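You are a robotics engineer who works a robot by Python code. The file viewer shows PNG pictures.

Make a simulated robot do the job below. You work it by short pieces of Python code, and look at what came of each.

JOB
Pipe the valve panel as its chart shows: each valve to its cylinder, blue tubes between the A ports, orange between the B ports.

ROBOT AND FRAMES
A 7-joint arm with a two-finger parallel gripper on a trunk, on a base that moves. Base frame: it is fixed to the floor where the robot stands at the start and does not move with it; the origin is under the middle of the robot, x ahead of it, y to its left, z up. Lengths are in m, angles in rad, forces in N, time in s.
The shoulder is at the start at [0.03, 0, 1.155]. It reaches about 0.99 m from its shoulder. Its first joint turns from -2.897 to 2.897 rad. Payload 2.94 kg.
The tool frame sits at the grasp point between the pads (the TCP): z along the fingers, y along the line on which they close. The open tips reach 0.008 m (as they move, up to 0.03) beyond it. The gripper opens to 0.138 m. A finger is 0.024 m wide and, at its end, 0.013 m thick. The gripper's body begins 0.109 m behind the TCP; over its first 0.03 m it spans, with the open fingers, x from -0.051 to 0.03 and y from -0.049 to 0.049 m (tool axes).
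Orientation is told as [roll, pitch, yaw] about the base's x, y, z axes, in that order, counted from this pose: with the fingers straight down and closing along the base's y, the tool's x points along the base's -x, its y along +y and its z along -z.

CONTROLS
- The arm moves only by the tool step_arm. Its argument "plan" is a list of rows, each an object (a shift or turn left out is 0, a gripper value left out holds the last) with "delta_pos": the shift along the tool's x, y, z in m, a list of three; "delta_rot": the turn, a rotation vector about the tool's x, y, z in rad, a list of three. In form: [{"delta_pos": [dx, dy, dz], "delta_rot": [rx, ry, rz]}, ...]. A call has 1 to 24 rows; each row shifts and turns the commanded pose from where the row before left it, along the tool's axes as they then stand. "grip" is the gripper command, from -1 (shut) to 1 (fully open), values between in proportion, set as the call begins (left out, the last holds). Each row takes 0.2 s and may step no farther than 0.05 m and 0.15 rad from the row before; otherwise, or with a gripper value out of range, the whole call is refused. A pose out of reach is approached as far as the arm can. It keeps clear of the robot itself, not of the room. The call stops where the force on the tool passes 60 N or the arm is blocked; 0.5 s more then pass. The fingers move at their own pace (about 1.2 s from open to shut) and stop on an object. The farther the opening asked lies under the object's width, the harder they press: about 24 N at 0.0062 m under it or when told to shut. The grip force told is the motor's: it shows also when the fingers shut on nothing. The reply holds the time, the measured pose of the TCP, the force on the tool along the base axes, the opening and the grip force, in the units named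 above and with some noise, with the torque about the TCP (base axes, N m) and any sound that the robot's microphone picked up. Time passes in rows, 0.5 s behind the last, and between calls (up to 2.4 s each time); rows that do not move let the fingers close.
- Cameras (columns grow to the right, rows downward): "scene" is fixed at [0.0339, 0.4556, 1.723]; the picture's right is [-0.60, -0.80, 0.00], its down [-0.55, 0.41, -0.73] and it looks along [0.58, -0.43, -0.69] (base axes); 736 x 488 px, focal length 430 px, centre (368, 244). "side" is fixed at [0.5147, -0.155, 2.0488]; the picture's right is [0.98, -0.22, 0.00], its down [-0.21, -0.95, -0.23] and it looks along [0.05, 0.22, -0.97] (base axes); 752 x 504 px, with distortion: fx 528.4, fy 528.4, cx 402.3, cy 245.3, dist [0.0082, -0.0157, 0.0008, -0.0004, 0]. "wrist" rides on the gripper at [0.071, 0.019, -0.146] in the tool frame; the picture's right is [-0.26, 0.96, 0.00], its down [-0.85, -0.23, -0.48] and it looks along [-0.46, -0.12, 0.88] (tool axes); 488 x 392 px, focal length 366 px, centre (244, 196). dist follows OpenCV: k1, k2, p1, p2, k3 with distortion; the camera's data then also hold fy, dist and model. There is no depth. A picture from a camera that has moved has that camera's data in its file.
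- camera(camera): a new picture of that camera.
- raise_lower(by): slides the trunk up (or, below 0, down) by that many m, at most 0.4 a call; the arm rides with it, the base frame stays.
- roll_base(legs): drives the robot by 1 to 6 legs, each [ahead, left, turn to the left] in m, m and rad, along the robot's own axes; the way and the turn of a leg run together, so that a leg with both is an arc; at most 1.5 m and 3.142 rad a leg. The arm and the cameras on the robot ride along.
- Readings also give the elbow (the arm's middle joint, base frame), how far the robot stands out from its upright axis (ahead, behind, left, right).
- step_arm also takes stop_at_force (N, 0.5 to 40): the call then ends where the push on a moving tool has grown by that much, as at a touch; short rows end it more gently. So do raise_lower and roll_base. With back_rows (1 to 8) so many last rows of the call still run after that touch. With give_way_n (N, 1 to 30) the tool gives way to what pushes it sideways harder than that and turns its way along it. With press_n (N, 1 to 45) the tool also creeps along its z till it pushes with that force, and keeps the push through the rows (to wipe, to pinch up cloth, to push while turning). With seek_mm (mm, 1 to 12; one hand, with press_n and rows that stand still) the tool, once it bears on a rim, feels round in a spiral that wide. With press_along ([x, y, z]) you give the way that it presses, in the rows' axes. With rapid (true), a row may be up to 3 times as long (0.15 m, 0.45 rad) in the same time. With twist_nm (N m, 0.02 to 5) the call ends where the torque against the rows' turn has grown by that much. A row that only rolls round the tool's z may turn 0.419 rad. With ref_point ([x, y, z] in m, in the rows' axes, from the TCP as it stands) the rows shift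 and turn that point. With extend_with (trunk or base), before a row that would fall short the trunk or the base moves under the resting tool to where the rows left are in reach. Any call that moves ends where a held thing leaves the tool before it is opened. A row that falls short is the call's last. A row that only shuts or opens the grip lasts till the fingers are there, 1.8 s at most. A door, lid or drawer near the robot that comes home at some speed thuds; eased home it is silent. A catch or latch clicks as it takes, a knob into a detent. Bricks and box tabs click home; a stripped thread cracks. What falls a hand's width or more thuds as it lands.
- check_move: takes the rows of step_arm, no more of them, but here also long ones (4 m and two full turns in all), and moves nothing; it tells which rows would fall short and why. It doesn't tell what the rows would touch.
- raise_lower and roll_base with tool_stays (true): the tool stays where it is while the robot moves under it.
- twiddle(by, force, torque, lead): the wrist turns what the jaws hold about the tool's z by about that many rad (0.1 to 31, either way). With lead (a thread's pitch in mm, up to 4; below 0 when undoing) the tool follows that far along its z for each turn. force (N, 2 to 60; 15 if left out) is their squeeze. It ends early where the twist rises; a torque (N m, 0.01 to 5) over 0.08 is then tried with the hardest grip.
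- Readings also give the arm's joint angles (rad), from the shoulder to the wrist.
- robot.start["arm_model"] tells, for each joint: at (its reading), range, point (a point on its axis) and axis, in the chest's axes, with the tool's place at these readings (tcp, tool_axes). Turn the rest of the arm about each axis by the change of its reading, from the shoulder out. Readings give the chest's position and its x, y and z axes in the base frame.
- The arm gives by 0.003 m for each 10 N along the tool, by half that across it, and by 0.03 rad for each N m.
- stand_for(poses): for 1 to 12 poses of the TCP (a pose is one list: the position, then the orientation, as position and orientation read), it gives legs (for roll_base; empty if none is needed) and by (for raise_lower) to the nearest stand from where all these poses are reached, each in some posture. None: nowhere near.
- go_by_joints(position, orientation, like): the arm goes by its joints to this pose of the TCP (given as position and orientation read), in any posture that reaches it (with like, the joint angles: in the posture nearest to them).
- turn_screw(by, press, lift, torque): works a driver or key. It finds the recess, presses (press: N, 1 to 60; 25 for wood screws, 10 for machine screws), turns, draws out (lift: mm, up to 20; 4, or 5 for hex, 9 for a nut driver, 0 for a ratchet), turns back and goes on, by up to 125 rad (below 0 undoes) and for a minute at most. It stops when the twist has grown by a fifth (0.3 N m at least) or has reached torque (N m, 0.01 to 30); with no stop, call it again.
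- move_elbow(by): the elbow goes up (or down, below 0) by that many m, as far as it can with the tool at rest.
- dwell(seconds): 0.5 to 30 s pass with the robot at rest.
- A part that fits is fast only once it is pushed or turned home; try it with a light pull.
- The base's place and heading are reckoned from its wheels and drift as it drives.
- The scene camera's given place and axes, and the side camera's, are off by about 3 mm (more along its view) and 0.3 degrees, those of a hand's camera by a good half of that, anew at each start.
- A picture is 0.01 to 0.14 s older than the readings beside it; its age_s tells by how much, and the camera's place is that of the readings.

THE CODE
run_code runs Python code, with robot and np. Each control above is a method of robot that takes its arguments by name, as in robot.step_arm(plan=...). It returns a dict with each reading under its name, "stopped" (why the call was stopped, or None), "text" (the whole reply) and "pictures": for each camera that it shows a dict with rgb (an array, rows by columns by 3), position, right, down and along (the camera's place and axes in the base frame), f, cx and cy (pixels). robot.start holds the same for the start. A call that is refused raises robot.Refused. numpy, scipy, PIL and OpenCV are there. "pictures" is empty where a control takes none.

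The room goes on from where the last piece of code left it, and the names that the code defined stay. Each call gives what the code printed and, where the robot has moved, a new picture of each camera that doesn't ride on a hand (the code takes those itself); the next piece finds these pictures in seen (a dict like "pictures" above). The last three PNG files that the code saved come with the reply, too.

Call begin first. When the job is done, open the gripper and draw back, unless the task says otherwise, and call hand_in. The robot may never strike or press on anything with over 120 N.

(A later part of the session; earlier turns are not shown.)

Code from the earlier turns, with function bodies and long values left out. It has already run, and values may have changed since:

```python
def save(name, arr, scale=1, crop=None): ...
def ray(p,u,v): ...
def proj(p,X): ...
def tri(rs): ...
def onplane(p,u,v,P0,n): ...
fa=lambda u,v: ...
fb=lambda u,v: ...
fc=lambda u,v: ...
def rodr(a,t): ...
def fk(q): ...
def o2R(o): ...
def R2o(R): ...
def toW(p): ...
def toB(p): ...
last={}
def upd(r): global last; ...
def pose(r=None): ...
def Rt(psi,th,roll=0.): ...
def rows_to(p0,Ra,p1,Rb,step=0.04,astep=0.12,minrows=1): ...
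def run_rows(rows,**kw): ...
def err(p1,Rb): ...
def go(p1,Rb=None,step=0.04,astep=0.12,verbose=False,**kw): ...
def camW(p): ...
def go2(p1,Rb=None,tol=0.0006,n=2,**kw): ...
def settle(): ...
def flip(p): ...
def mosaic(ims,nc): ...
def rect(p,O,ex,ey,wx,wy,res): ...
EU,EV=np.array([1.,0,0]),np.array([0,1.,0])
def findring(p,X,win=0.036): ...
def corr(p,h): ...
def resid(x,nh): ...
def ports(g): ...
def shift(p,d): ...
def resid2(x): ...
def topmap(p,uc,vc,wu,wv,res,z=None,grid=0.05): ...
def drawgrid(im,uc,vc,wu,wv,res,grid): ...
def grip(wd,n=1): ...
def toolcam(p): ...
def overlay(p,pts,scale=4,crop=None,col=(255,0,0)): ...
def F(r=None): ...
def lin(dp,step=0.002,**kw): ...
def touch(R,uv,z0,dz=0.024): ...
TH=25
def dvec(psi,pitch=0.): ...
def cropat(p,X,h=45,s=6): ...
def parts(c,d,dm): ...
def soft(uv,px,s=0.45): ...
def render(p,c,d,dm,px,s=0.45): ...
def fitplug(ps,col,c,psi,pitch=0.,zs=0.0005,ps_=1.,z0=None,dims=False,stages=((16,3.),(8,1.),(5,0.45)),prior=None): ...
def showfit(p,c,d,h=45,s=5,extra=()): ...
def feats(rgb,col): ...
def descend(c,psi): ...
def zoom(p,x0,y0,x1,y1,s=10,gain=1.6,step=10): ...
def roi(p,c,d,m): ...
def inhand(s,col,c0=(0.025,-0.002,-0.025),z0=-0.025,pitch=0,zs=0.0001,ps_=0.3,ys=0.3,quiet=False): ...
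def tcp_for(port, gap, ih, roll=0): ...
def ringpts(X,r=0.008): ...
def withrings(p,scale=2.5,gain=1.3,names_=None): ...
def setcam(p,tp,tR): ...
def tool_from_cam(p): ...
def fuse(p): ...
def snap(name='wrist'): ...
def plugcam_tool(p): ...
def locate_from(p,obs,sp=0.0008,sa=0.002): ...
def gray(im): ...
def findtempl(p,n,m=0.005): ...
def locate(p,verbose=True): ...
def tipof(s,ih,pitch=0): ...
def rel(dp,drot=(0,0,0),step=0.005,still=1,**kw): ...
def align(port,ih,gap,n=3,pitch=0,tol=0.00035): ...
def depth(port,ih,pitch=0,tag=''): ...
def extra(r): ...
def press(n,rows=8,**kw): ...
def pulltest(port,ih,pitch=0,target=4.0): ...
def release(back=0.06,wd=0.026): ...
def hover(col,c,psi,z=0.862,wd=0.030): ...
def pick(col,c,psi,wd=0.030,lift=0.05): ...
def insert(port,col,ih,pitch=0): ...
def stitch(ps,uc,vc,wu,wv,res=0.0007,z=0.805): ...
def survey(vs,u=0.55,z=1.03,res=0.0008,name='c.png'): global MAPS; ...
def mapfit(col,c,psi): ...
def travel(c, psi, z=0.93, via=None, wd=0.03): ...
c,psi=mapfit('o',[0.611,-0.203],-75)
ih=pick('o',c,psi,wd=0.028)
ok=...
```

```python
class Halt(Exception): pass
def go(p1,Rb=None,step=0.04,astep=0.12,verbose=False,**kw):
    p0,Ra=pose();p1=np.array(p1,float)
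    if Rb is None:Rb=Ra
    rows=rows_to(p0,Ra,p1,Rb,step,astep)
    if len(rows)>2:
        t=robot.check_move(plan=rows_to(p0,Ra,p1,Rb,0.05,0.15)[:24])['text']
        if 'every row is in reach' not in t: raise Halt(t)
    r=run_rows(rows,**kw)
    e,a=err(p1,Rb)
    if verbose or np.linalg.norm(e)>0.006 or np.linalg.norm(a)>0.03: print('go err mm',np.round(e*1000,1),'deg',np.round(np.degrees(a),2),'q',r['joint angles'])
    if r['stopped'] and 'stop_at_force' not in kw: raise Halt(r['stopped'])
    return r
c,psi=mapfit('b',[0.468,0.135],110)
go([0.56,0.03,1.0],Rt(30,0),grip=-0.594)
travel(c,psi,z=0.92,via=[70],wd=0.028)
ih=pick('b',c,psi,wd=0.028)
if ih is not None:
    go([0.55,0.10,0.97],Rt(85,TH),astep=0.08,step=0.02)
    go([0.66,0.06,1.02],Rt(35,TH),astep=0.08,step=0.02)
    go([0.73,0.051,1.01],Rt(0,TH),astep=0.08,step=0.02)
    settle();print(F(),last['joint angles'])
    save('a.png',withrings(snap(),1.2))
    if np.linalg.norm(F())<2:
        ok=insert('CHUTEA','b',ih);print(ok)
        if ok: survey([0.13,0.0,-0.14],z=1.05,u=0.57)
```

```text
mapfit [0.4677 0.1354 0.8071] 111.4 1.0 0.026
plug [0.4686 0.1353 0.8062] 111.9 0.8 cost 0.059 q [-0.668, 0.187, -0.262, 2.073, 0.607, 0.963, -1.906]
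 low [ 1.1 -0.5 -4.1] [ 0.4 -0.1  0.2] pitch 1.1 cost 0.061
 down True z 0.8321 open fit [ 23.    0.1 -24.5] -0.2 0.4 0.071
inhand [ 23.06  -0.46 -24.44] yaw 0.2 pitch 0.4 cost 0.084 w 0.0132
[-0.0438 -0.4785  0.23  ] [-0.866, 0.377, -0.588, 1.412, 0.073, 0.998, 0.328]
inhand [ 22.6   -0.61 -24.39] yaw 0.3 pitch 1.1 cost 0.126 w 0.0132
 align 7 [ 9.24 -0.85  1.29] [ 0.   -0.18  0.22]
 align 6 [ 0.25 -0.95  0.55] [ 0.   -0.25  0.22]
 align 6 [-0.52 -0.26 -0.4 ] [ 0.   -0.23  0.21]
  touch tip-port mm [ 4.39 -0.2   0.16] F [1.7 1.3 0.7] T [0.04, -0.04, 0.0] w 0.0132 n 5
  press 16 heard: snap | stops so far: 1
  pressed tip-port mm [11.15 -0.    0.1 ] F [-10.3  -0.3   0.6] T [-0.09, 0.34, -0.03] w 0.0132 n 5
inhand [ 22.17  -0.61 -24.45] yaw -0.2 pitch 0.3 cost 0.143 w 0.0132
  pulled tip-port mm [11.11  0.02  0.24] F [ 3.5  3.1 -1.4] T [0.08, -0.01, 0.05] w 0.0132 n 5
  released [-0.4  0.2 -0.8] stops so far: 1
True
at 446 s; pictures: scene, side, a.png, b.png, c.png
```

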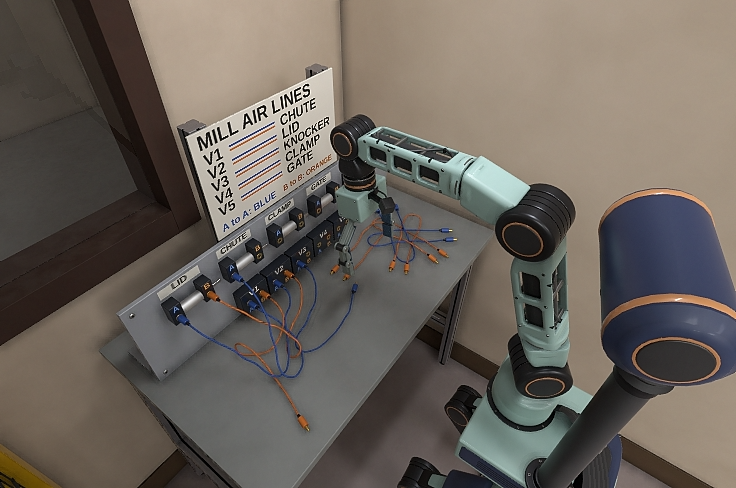

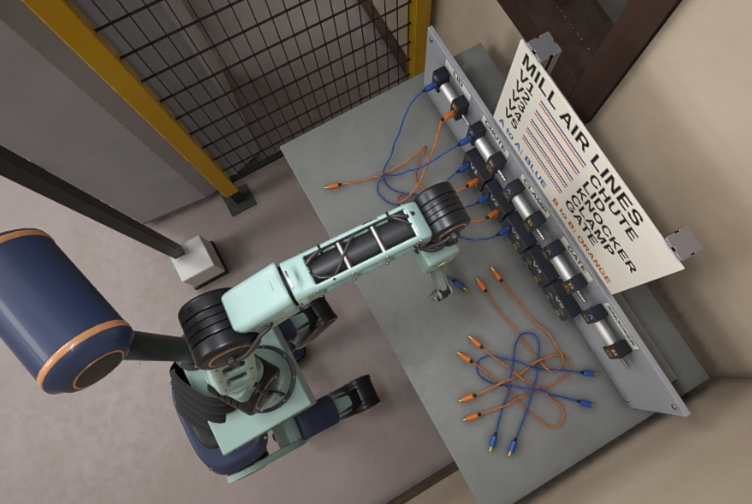

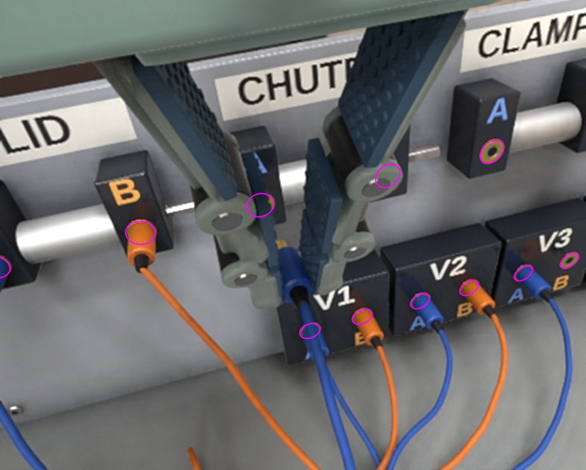

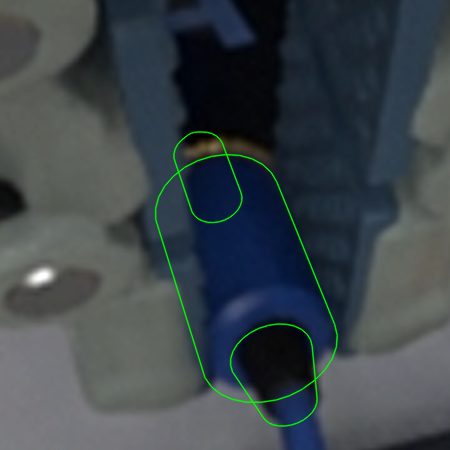

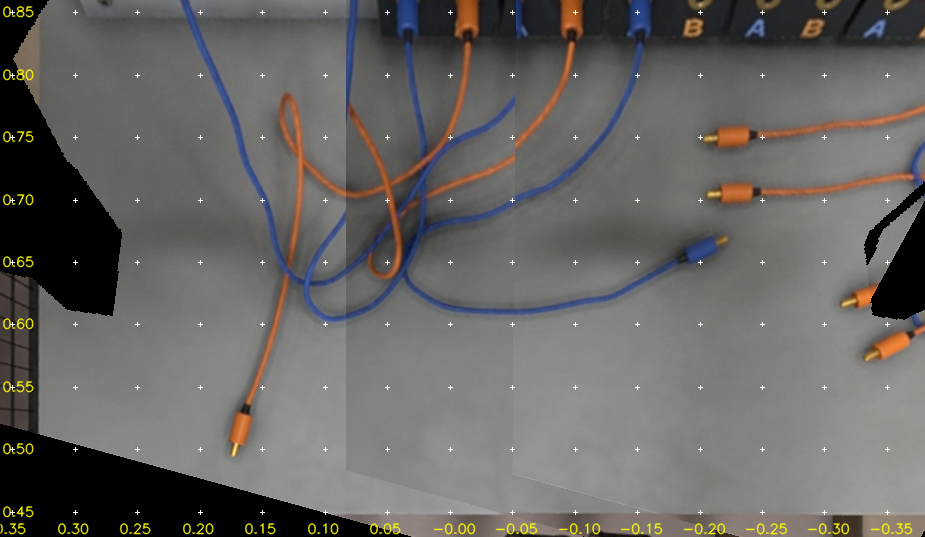

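```python
c,psi=mapfit('o',[0.507,0.172],167)
go([0.54,0.03,1.03],Rt(30,0),grip=-0.594)
travel(c,psi,z=0.93,via=[75,120],wd=0.028)
ih=pick('o',c,psi,wd=0.028)
if ih is not None:
    go([0.54,0.15,0.96],Rt(130,TH),astep=0.08,step=0.02)
    go([0.59,0.10,1.0],Rt(70,TH),astep=0.08,step=0.02);print(F())
    go([0.66,0.02,1.02],Rt(20,TH),astep=0.08,step=0.015);print(F())
    go([0.72,-0.028,1.01],Rt(0,TH),astep=0.08,step=0.01)
    settle();print(F(),last['joint angles'])
    save('b.png',withrings(snap(),1.4))
```

```text
mapfit [0.5058 0.1705 0.8072] 164.3 -1.0 0.026
plug [0.5064 0.1719 0.8054] 164.4 1.2 cost 0.068 q [-0.625, 0.604, -0.106, 1.428, 0.375, 1.438, -2.457]
 low [ 0.5  2.3 -4.1] [-0.3 -0.  -0.1] pitch 1.6 cost 0.072
 low [-0.3 -0.2 -0.1] [0.2 0.3 0.5] pitch 1.7 cost 0.076
 down True z 0.832 open fit [ 21.9  -0.2 -24.5] -0.6 0.2 0.101
inhand [ 21.91  -1.   -24.47] yaw -0.3 pitch -0.0 cost 0.118 w 0.0132
[0.9781 0.1152 0.5   ]
[ 0.3524 -0.2141 -0.5   ]
[-0.1854  0.5497 -0.16  ] [-0.759, 0.246, -0.567, 1.578, 0.045, 0.925, 0.209]
at 473 s; pictures: scene, side, a.png, b.png
```

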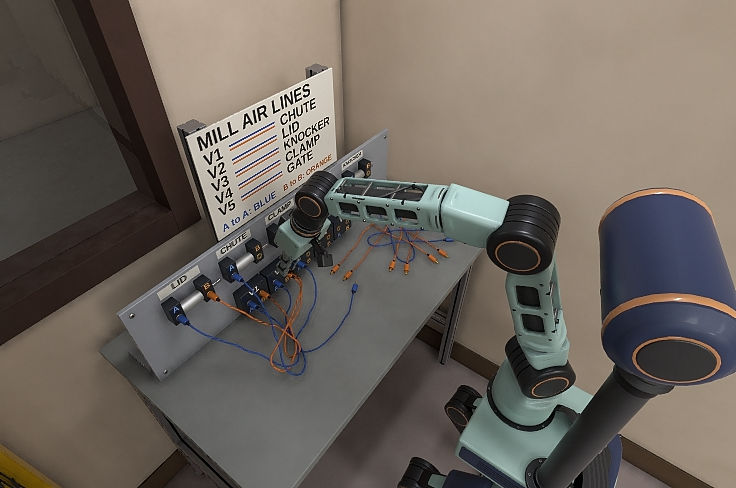

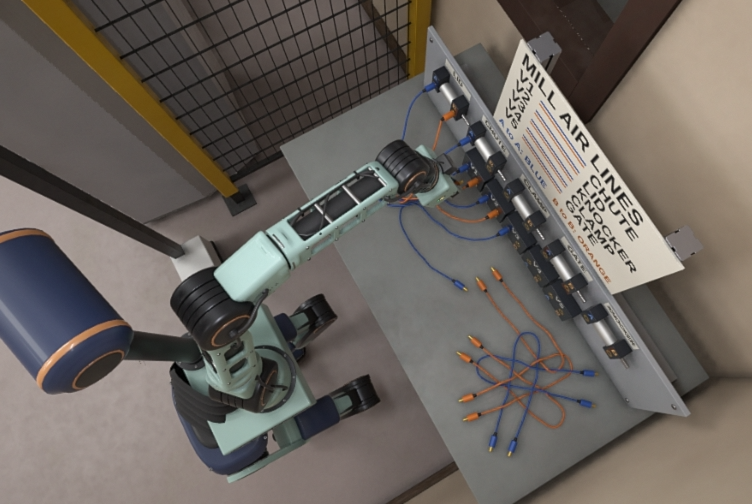

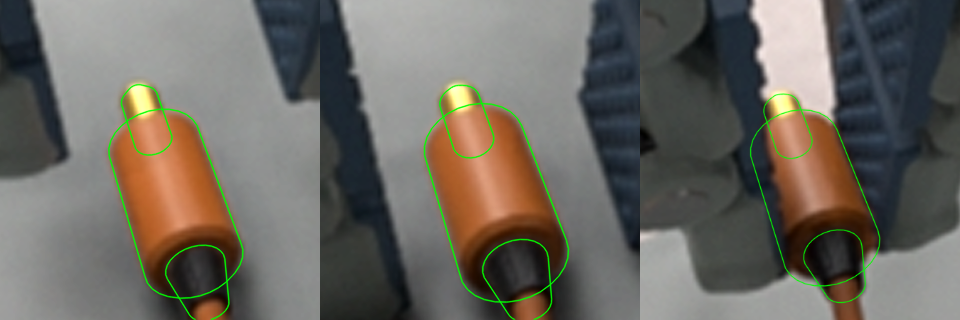

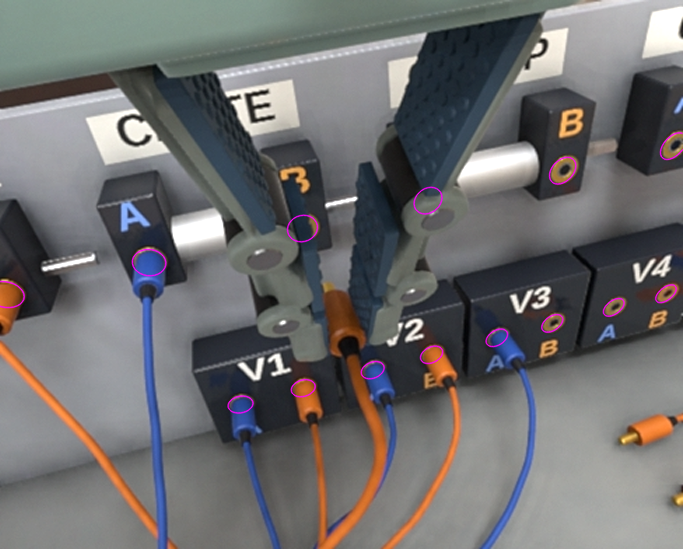

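```python
ok=insert('CHUTEB','o',ih);print(ok)
if ok:
    survey([-0.12,-0.27,-0.42,-0.50],z=1.03,u=0.57,res=0.0006)
    go([0.62,-0.45,0.95],Rt(0,-15));settle();pp=snap()
    save('a.png',np.clip(topmap(pp,0.68,-0.48,0.26,0.28,0.0003,z=0.805)*1.3,0,255).astype(np.uint8))
```

```text
inhand [ 21.8   -0.76 -24.4 ] yaw 0.2 pitch 1.2 cost 0.123 w 0.013
 align 9 [ 8.89 -0.03 -0.3 ] [ 0.   -0.21 -0.23]
 align 8 [-0.41  0.75  0.31] [ 0.   -0.29 -0.23]
 align 9 [-0.06 -0.15 -0.57] [ 0.    0.27 -0.22]
  touch tip-port mm [3.32 0.21 0.54] F [-0.2 -0.7  0.2] T [-0.05, 0.0, -0.01] w 0.013 n 7
  press 16 heard: snap | stops so far: 1
  pressed tip-port mm [11.    0.22  0.46] F [-9.5 -0.2  0.2] T [-0.1, 0.37, -0.04] w 0.013 n 7
inhand [ 21.31  -0.68 -24.45] yaw 0.2 pitch 0.2 cost 0.145 w 0.013
  pulled tip-port mm [10.98  0.22  0.56] F [ 4.7  0.9 -0.4] T [0.05, -0.08, -0.01] w 0.013 n 7
  released [-0.8 -0.1  0.3] stops so far: 1
True
at 498 s; pictures: scene, side, b.png, c.png, a.png
```

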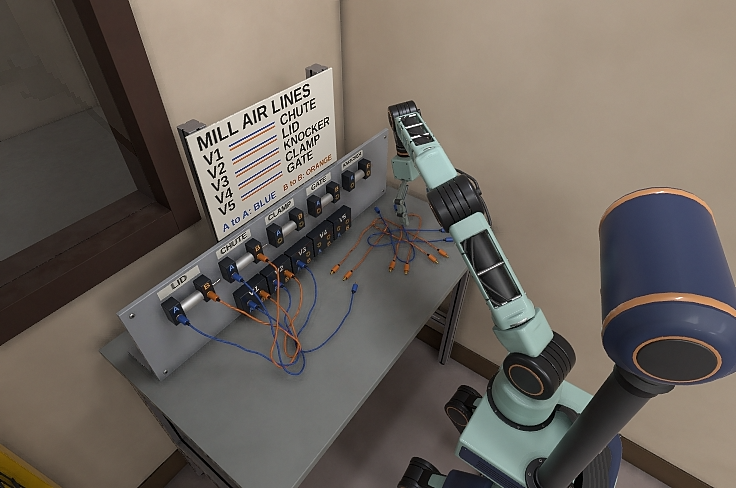

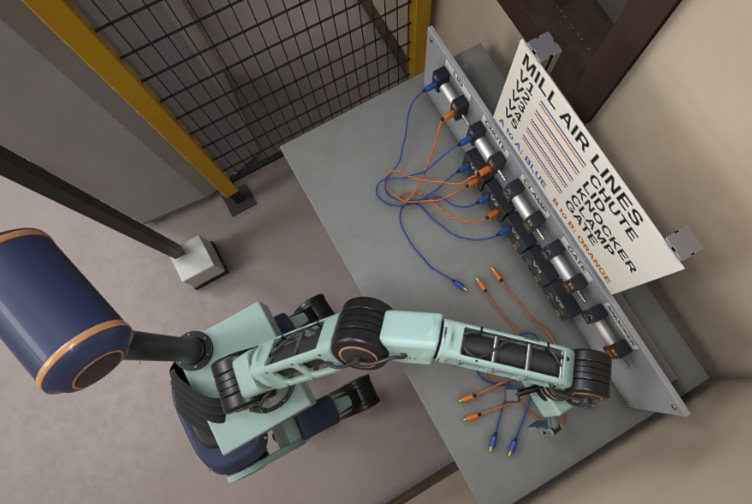

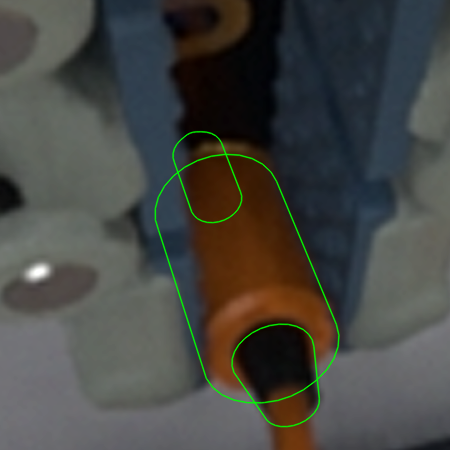

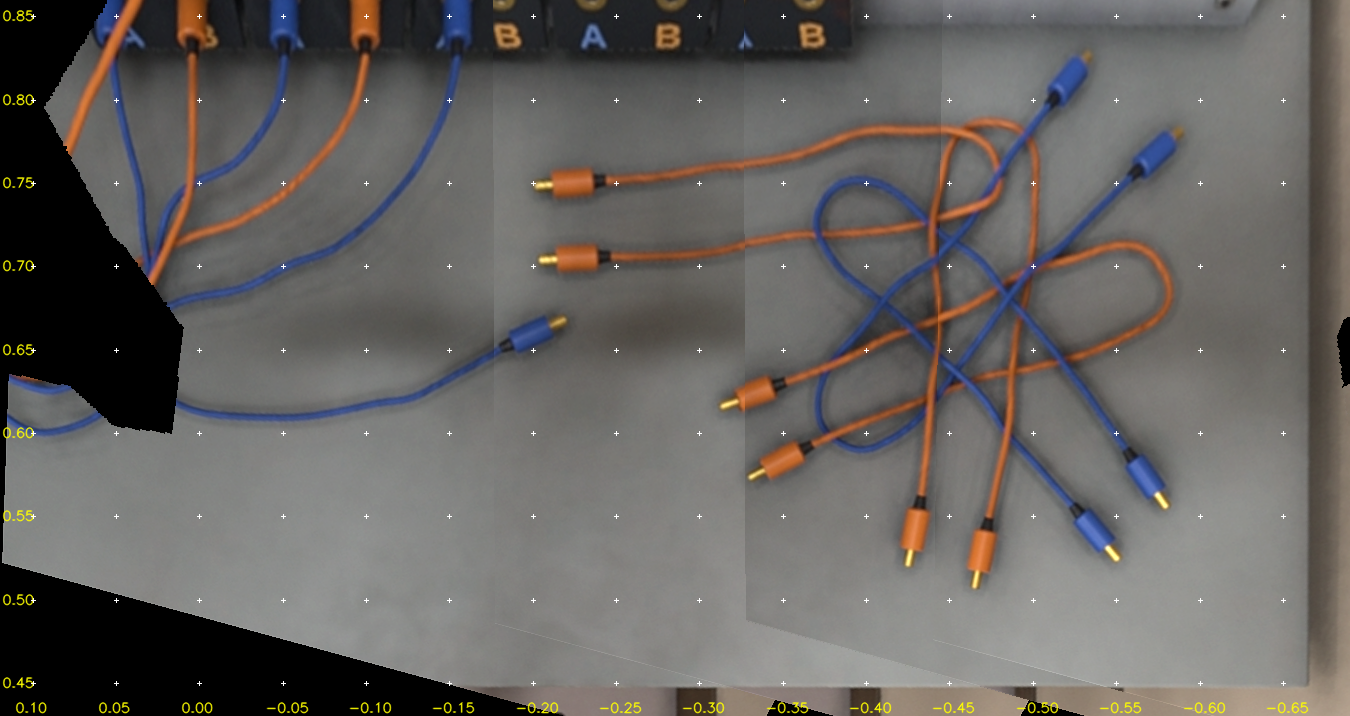

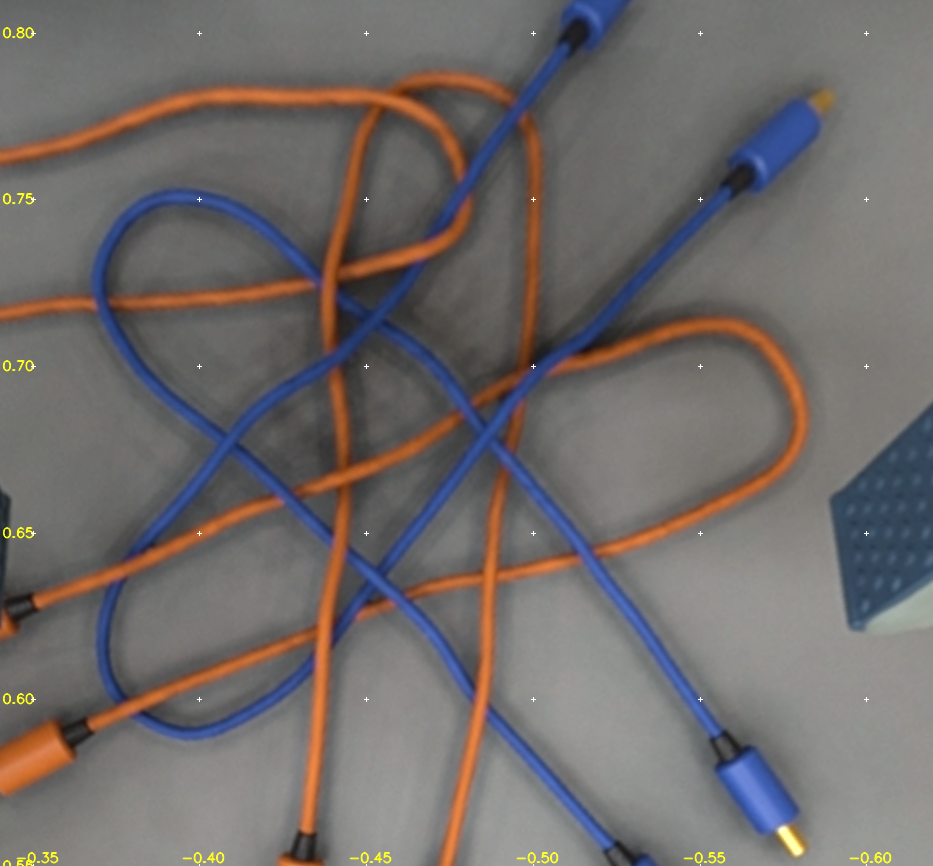

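```python
c,psi=mapfit('o',[0.749,-0.212],93)
go([0.64,-0.33,1.0],Rt(30,5),grip=-0.594)
go([0.70,-0.25,0.95],Rt(65,15))
travel(c-[0.01,0,0],psi,z=0.90,wd=0.028)
ih=pick('o',c,psi,wd=0.028)
if ih is not None:
    go([0.735,-0.21,0.89],Rt(45,TH),astep=0.08,step=0.02)
    go([0.735,-0.19,0.89],Rt(0,TH),astep=0.08,step=0.02)
    settle();print(F(),last['joint angles'])
    ok=insert('V3B','o',ih);print(ok)
    if ok: survey([-0.17,-0.33,-0.48],z=1.03,u=0.57,res=0.0007)
```

```text
mapfit [ 0.7478 -0.2122  0.8073] 94.0 -0.9 0.047
plug [ 0.7492 -0.2123  0.8066] 94.8 1.4 cost 0.061 q [0.178, 0.819, -0.257, 1.07, 0.576, 1.494, -2.122]
 low [ 1.9 -0.8 -3.8] [-0.2  0.1 -0.1] pitch 0.8 cost 0.064
 low [-0.  -0.7  0.6] [-0.2  0.1  0.2] pitch 1.1 cost 0.066
 down True z 0.8329 open fit [ 24.9  -0.1 -24.4] -0.3 0.5 0.069
inhand [ 25.04  -0.74 -24.44] yaw -0.4 pitch 0.6 cost 0.102 w 0.013
[ 0.4344 -0.3547 -0.1   ] [-0.468, 0.365, -0.654, 1.813, 0.461, 0.635, -0.429]
inhand [ 25.15  -0.81 -24.43] yaw -0.4 pitch 1.1 cost 0.142 w 0.013
 align 4 [ 8.06 -0.96  0.3 ] [-0.    0.01  0.27]
 align 4 [ 0.88 -0.21 -0.54] [ 0.   -0.03  0.29]
  touch tip-port mm [ 3.9  -0.02  0.63] F [ 2.5  0.8 -1.1] T [-0.01, -0.02, 0.04] w 0.013 n 5
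  press 16 heard: snap | stops so far: 1
  pressed tip-port mm [10.95  0.02  0.34] F [-10.6   1.4   2.8] T [-0.05, 0.29, 0.04] w 0.013 n 6
inhand [ 25.12  -0.13 -24.37] yaw 0.8 pitch 0.8 cost 0.173 w 0.013
  pulled tip-port mm [11.05  0.01  0.32] F [ 3.1  0.4 -0.2] T [-0.02, -0.07, 0.0] w 0.013 n 6
  released [-0.3 -0.1  0.7] stops so far: 1
True
at 540 s; pictures: scene, side, a.png, b.png, c.png
```

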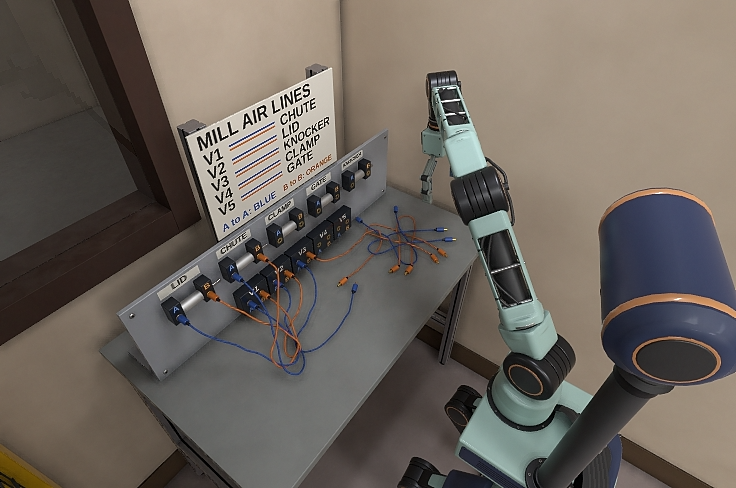

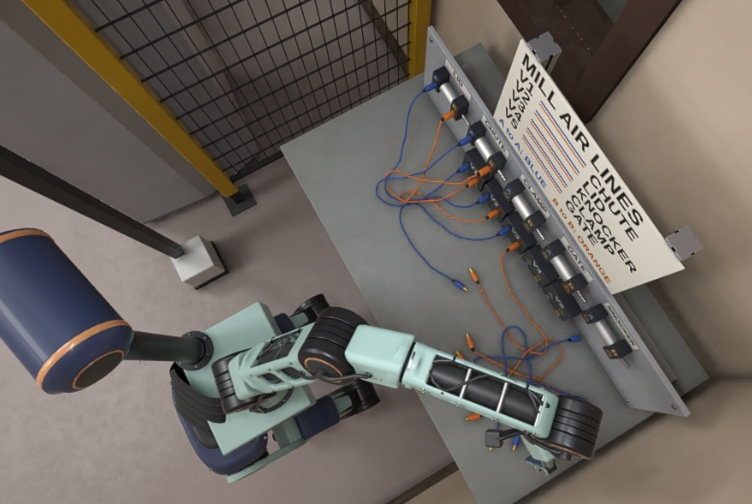

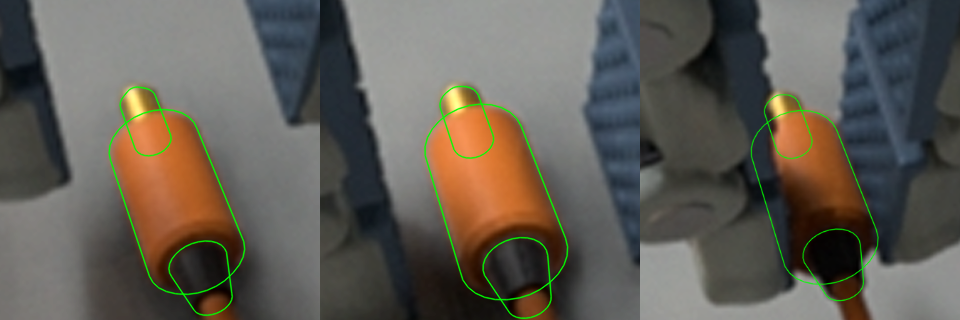

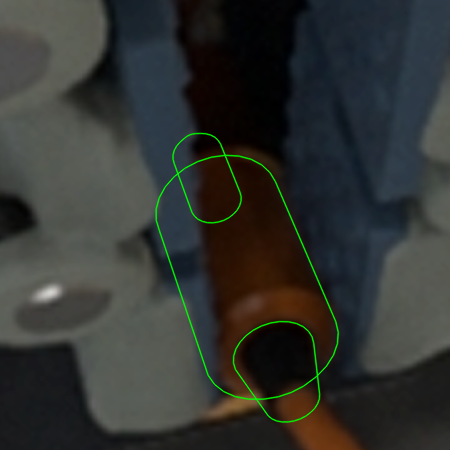

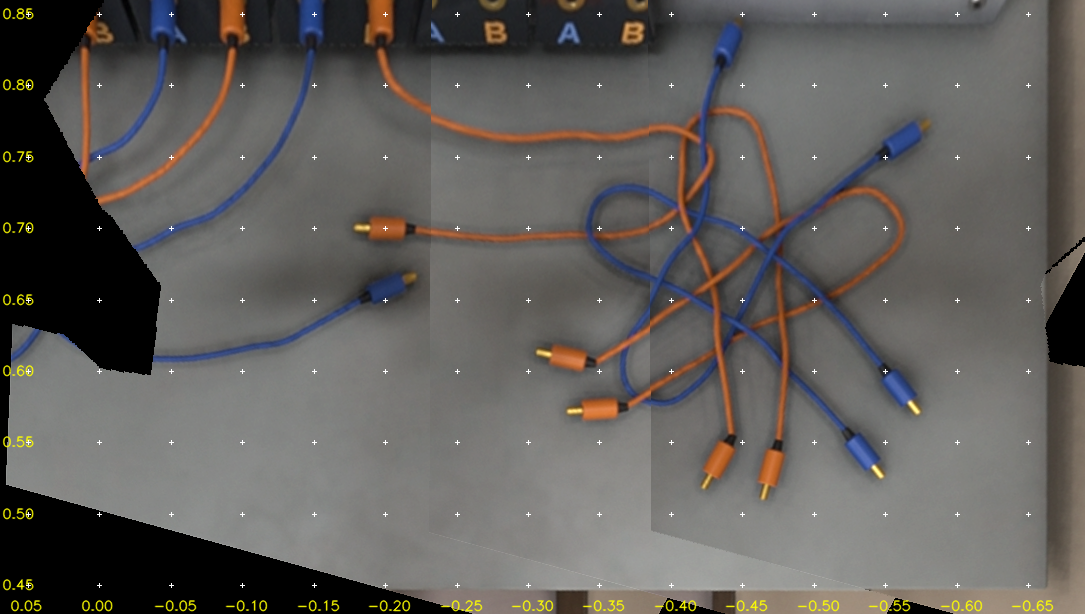

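```python
c,psi=mapfit('b',[0.768,-0.572],-60)
go([0.66,-0.48,1.0],Rt(-30,10),grip=-0.594)
travel(c-[0.01,0,0],psi,z=0.90,wd=0.028)
ih=pick('b',c,psi,wd=0.028)
if ih is not None:
    go([0.71,-0.50,0.95],Rt(-40,TH),astep=0.08,step=0.02)
    go([0.70,-0.38,0.97],Rt(5,TH),astep=0.08,step=0.02);print(F())
    go([0.71,-0.27,0.94],Rt(15,TH),astep=0.08,step=0.015);print(F())
    go([0.735,-0.238,0.90],Rt(0,TH),astep=0.08,step=0.015)
    settle();print(F(),last['joint angles'])
    if np.linalg.norm(F())<2:
        ok=insert('V4A','b',ih);print(ok)
        if ok: survey([-0.17,-0.33,-0.48],z=1.03,u=0.57,res=0.0007)
```

```text
mapfit [ 0.7668 -0.5709  0.8071] -57.6 2.6 0.073
plug [ 0.7668 -0.5703  0.8068] -56.0 2.5 cost 0.062 q [0.007, 0.923, -0.96, 1.206, 0.681, 0.916, 0.115]
 low [ 0.  -2.2 -6.3] [-0.1 -0.   0.3] pitch 2.5 cost 0.073
 low [ 0.3 -0.4  0.3] [-0.1 -0.   0.4] pitch 2.6 cost 0.08
 down True z 0.8319 open fit [ 23.6   0.3 -24.5] -0.3 2.2 0.094
inhand [ 22.04  -0.65 -24.42] yaw 0.0 pitch 0.7 cost 0.133 w 0.0127
[ 0.1252  0.0659 -0.3   ]
[ 0.1252  0.0659 -0.1   ]
[-0.1555 -0.1297 -0.49  ] [-0.393, 0.387, -0.7, 1.768, 0.539, 0.705, -0.572]
inhand [ 22.82  -0.66 -24.44] yaw 0.0 pitch 0.9 cost 0.139 w 0.0133
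 align 6 [ 8.26 -0.53  0.75] [ 0.   -0.06 -0.16]
 align 6 [-0.3  -0.06  0.26] [ 0.   -0.03 -0.19]
  touch tip-port mm [2.22 0.41 0.34] F [-1.8 -0.5  0.3] T [-0.01, -0.01, 0.03] w 0.0133 n 7
  press 16 heard: snap | stops so far: 1
  pressed tip-port mm [10.53  0.37  0.17] F [-10.    0.2   2.3] T [-0.02, 0.2, 0.01] w 0.0133 n 7
inhand [ 21.62  -0.45 -24.41] yaw 0.3 pitch 0.1 cost 0.124 w 0.0133
  pulled tip-port mm [10.44  0.35  0.3 ] F [4.5 0.5 0.5] T [0.06, -0.12, 0.01] w 0.0133 n 7
  released [ 0.7 -1.  -0.3] stops so far: 1
True
at 583 s; pictures: scene, side, a.png, b.png, c.png
```

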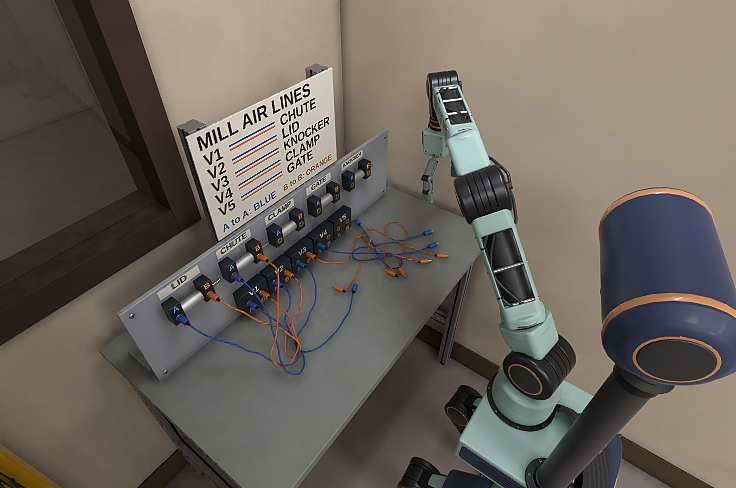

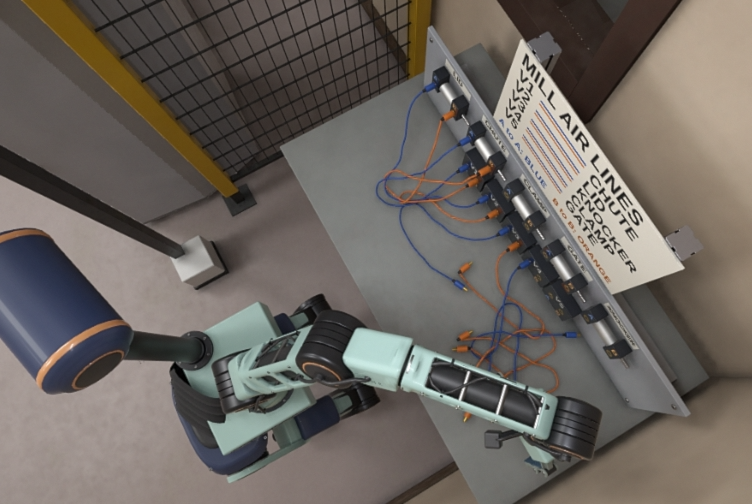

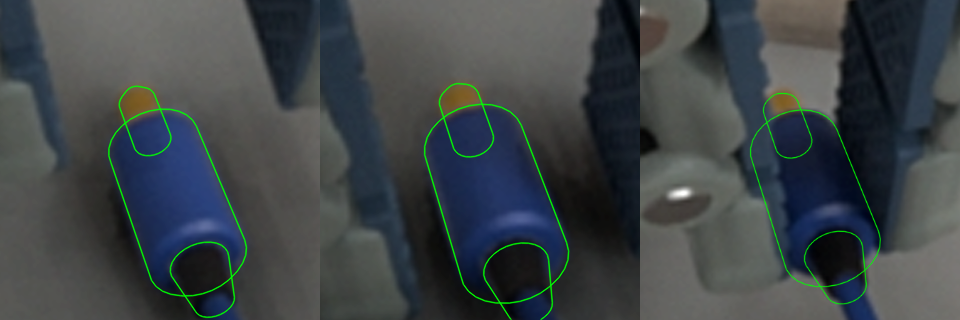

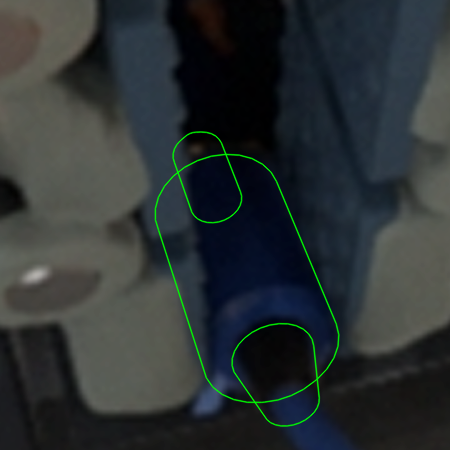

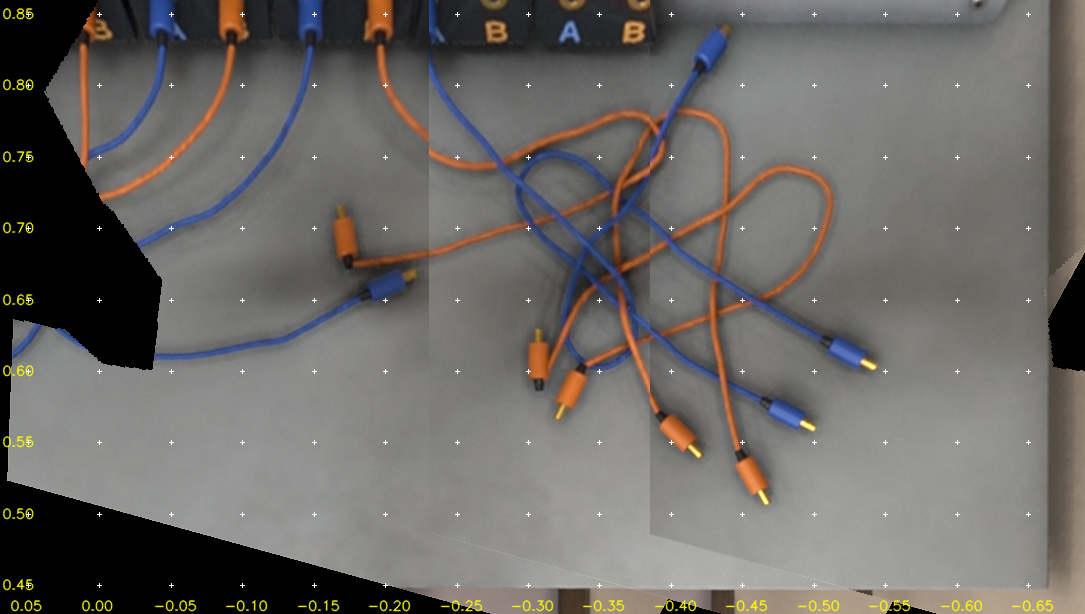

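```python
c,psi=mapfit('b',[0.834,-0.434],-30)
go([0.68,-0.44,0.98],Rt(-15,20),grip=-0.594)
go([0.76,-0.415,0.885],Rt(-15,40),astep=0.06,step=0.02);settle()
s=locate(snap())
c,psi,pit,cost,_=fitplug([s],'b',c,psi,ps_=3);print(c,psi,pit,cost,last['joint angles'])
save('a.png',withrings(s,2,names_=['V5A','V5B']))
im=rect(s,[0.80,-0.42,0.80],-EV,-EU,0.16,0.14,0.0003).copy();im=np.clip(im*1.6,0,255).astype(np.uint8);drawgrid(im,0.80,-0.42,0.14,0.16,0.0003,0.02);save('b.png',im)
```

```text
mapfit [ 0.832  -0.4343  0.807 ] -35.0 -0.4 0.122
locate 5 [-0.  -0.  -0.3 -0.6 -0.1 -0.4] rms 0.07
[ 0.8303 -0.4352  0.8072] -46.94801551429451 8.766833980754297 0.31991868010789903 [0.037, 0.452, -0.529, 1.798, 0.991, 0.405, -1.007]
at 587 s; pictures: scene, side, a.png, b.png
```

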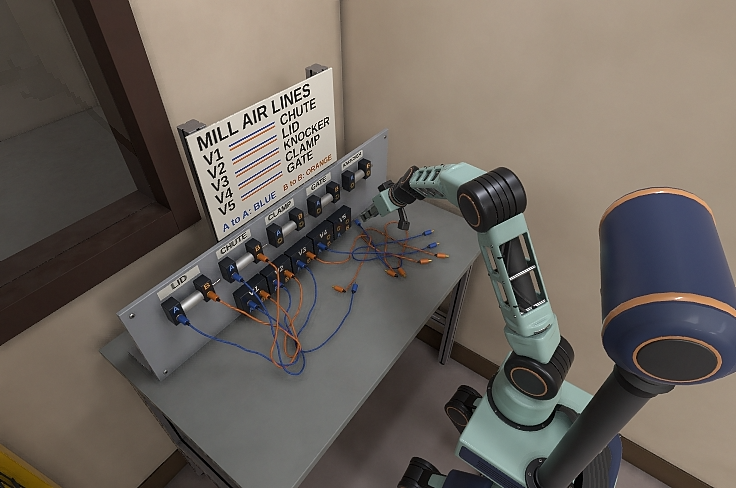

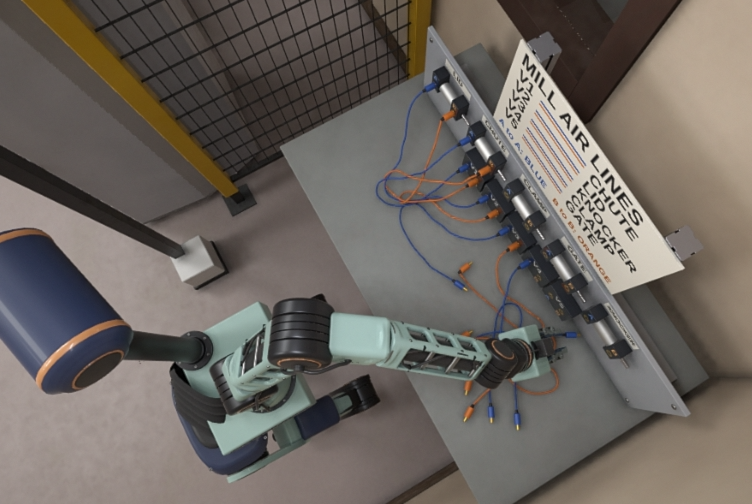

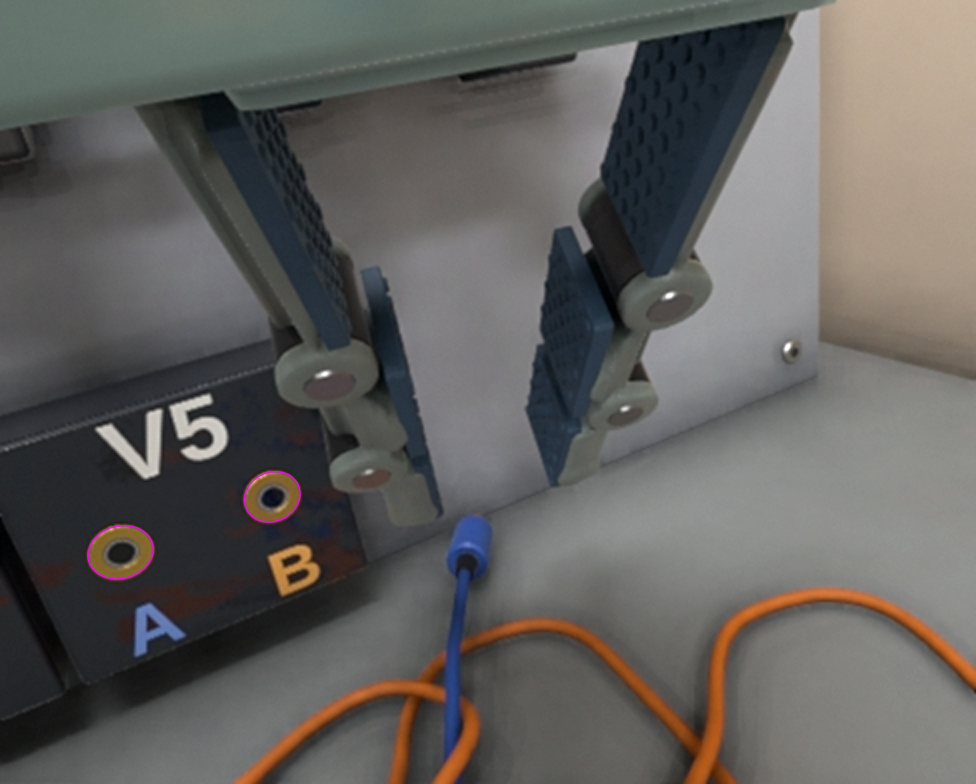

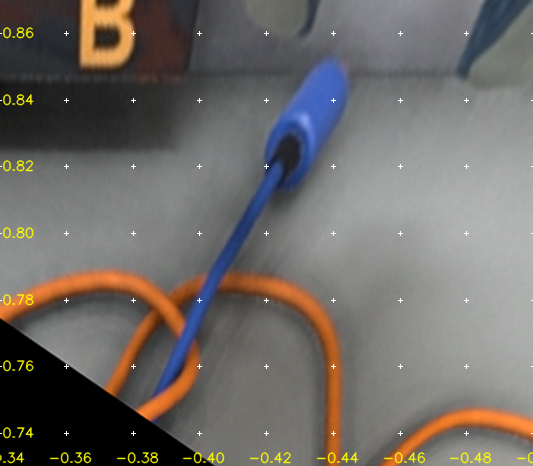

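```python
Rk=Rt(-10,40)
tgt=np.array([0.8035,-0.4225,0.8305])
go(tgt-Rk[:,2]*0.022+[0,0,0.008],Rk,astep=0.04,step=0.008);settle()
s=locate(snap());e=tgt+[0,0,0.004]-s['tp'];print(e)
r=lin(e,0.0015,stop_at_force=3);print(r['stopped'],pose()[0],F())
if not r['stopped']:
    r=lin([0,0,-0.008],0.001,stop_at_force=2.5);print(r['stopped'],pose()[0],F())
s=locate(snap());print(s['tp'])
save('a.png',withrings(s,2,names_=['V5A','V5B'])[200:700,200:800])
```

```text
locate 3 [-0.2  0.8 -0.4  0.3  0.1  0.4] rms 0.04
[ 0.0122 -0.0023 -0.018 ]
None [ 0.8035 -0.422   0.8352] [ 0.1844  0.2569 -0.2   ]
stopped in row 8: the force on the tool changed by as much as was asked; the commanded pose now lies on the row's line, as far along as the tool got [ 0.8032 -0.4228  0.8299] [-0.1482 -0.4775  0.7   ]
locate 2 [ 0.1 -0.3  0.1  1.1  0.  -0.1] rms 0.07
[ 0.8036 -0.4228  0.8304]
at 595 s; pictures: scene, side, a.png
```

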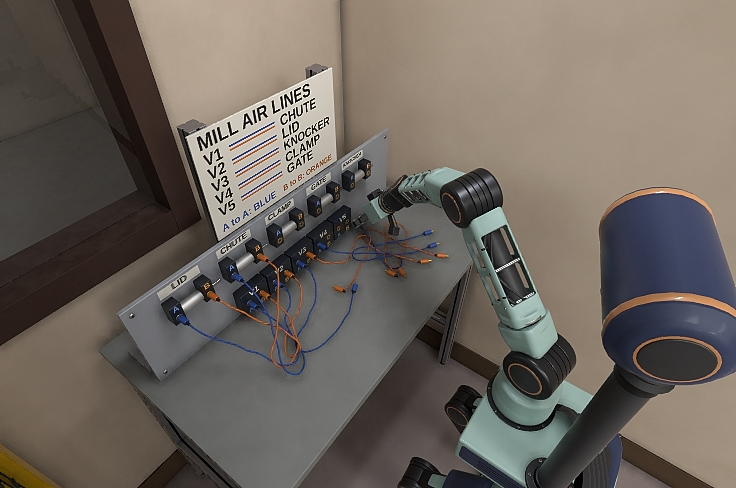

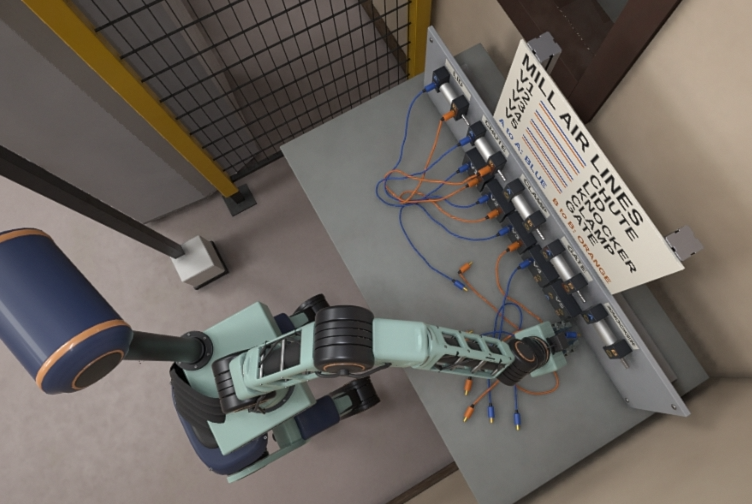

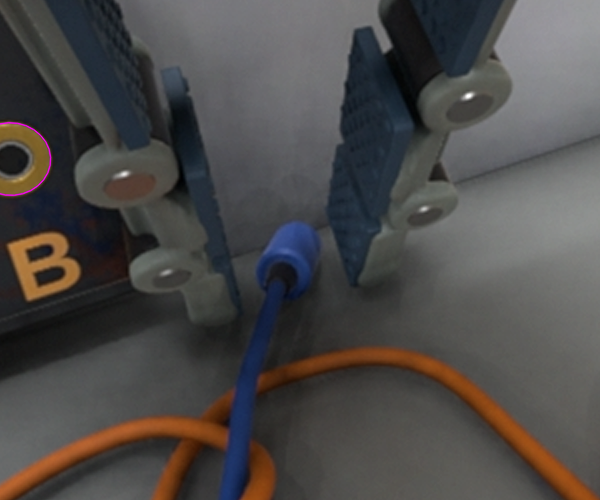

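```python
def place(uv,psi,th=TH,wd=0.028):
    R=Rt(psi,th)
    go([uv[0],uv[1],0.842],R,astep=0.06,step=0.012)
    r=lin([0,0,-0.016],0.001,stop_at_force=2.0);print('placed',bool(r['stopped']),pose()[0])
    rel([0,0,0.0012]);grip(wd);rel([0,0,0.06],step=0.012)
grip(0.0,2);print(last['grip_width'])
rel([-0.012,-0.004,0.02],step=0.006);s=snap();save('a.png',flip(s)[100:330,130:380],2);print(last['grip_width'],F())
if last['grip_width']>0.011:
    go([0.775,-0.47,0.862],Rt(-40,40),astep=0.06,step=0.01);print(F())
    go([0.752,-0.535,0.858],Rt(-70,40),astep=0.06,step=0.01);print(F())
    place([0.752,-0.537],-70,40)
    go([0.72,-0.50,0.97],Rt(-40,20))
    survey([-0.48,-0.33,-0.2],z=1.0,u=0.58,res=0.0006)
```

```text
0.0131
0.0131 [ 0.4906 -0.7806 -0.3   ]
[-0.0493  0.853   0.    ]
[-0.7079  2.1045  0.5   ]
placed True [ 0.7537 -0.539   0.8297]
at 618 s; pictures: scene, side, a.png, c.png
```

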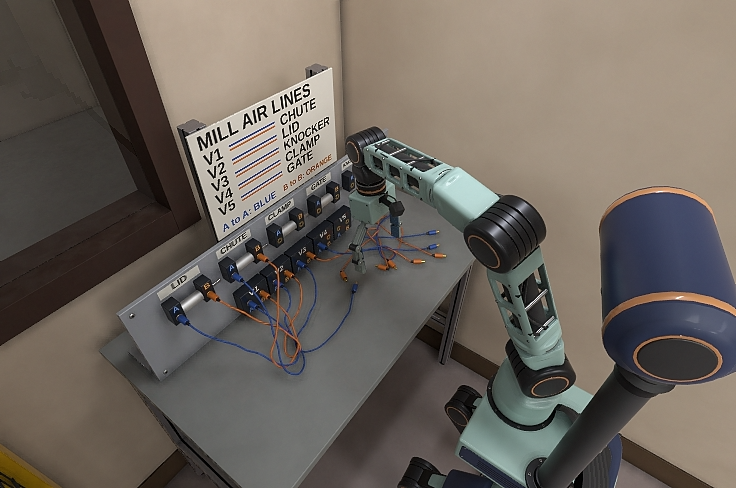

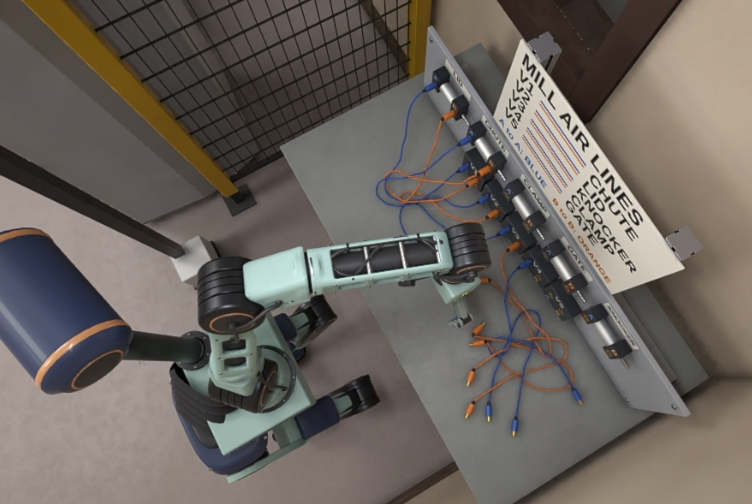

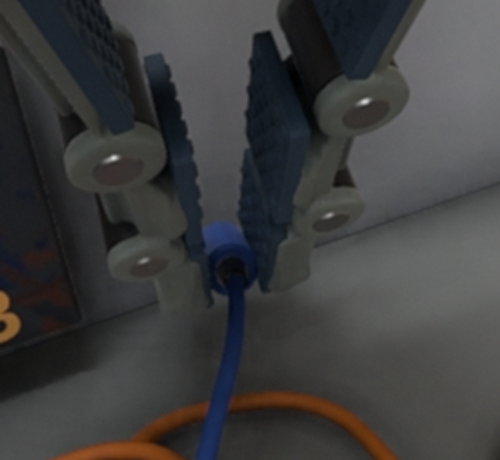

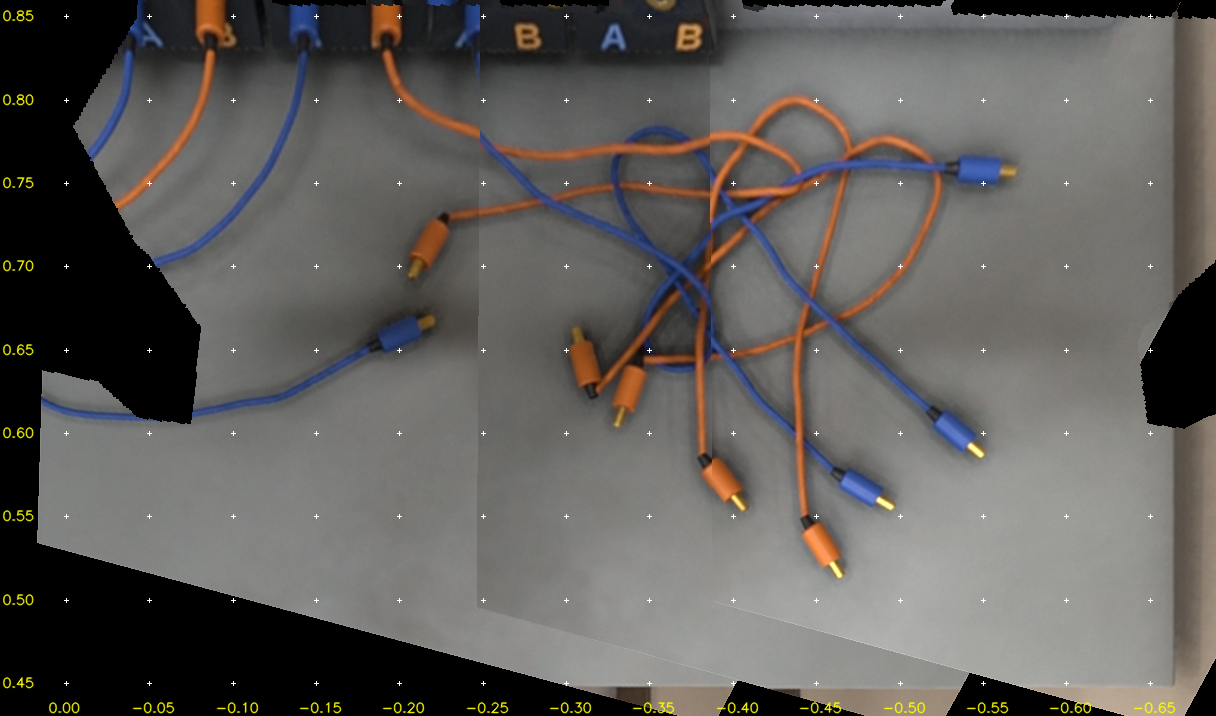

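```python
def closeup(u,v,z=0.93,wu=0.24,wv=0.28,res=0.00028,name='a.png'):
    global pp
    if last['grip_width']<0.13: grip(0.138)
    go([u-0.02,v-0.005,z],Rt(0,-18));settle();pp=snap()
    im=np.clip(topmap(pp,u,v,wu,wv,res,z=0.805,grid=0)*1.4,0,255).astype(np.uint8);drawgrid(im,u,v,wu,wv,res,0.05);save(name,im)
closeup(0.68,-0.40,z=0.92)
```

```text
at 620 s; pictures: scene, side, a.png
```

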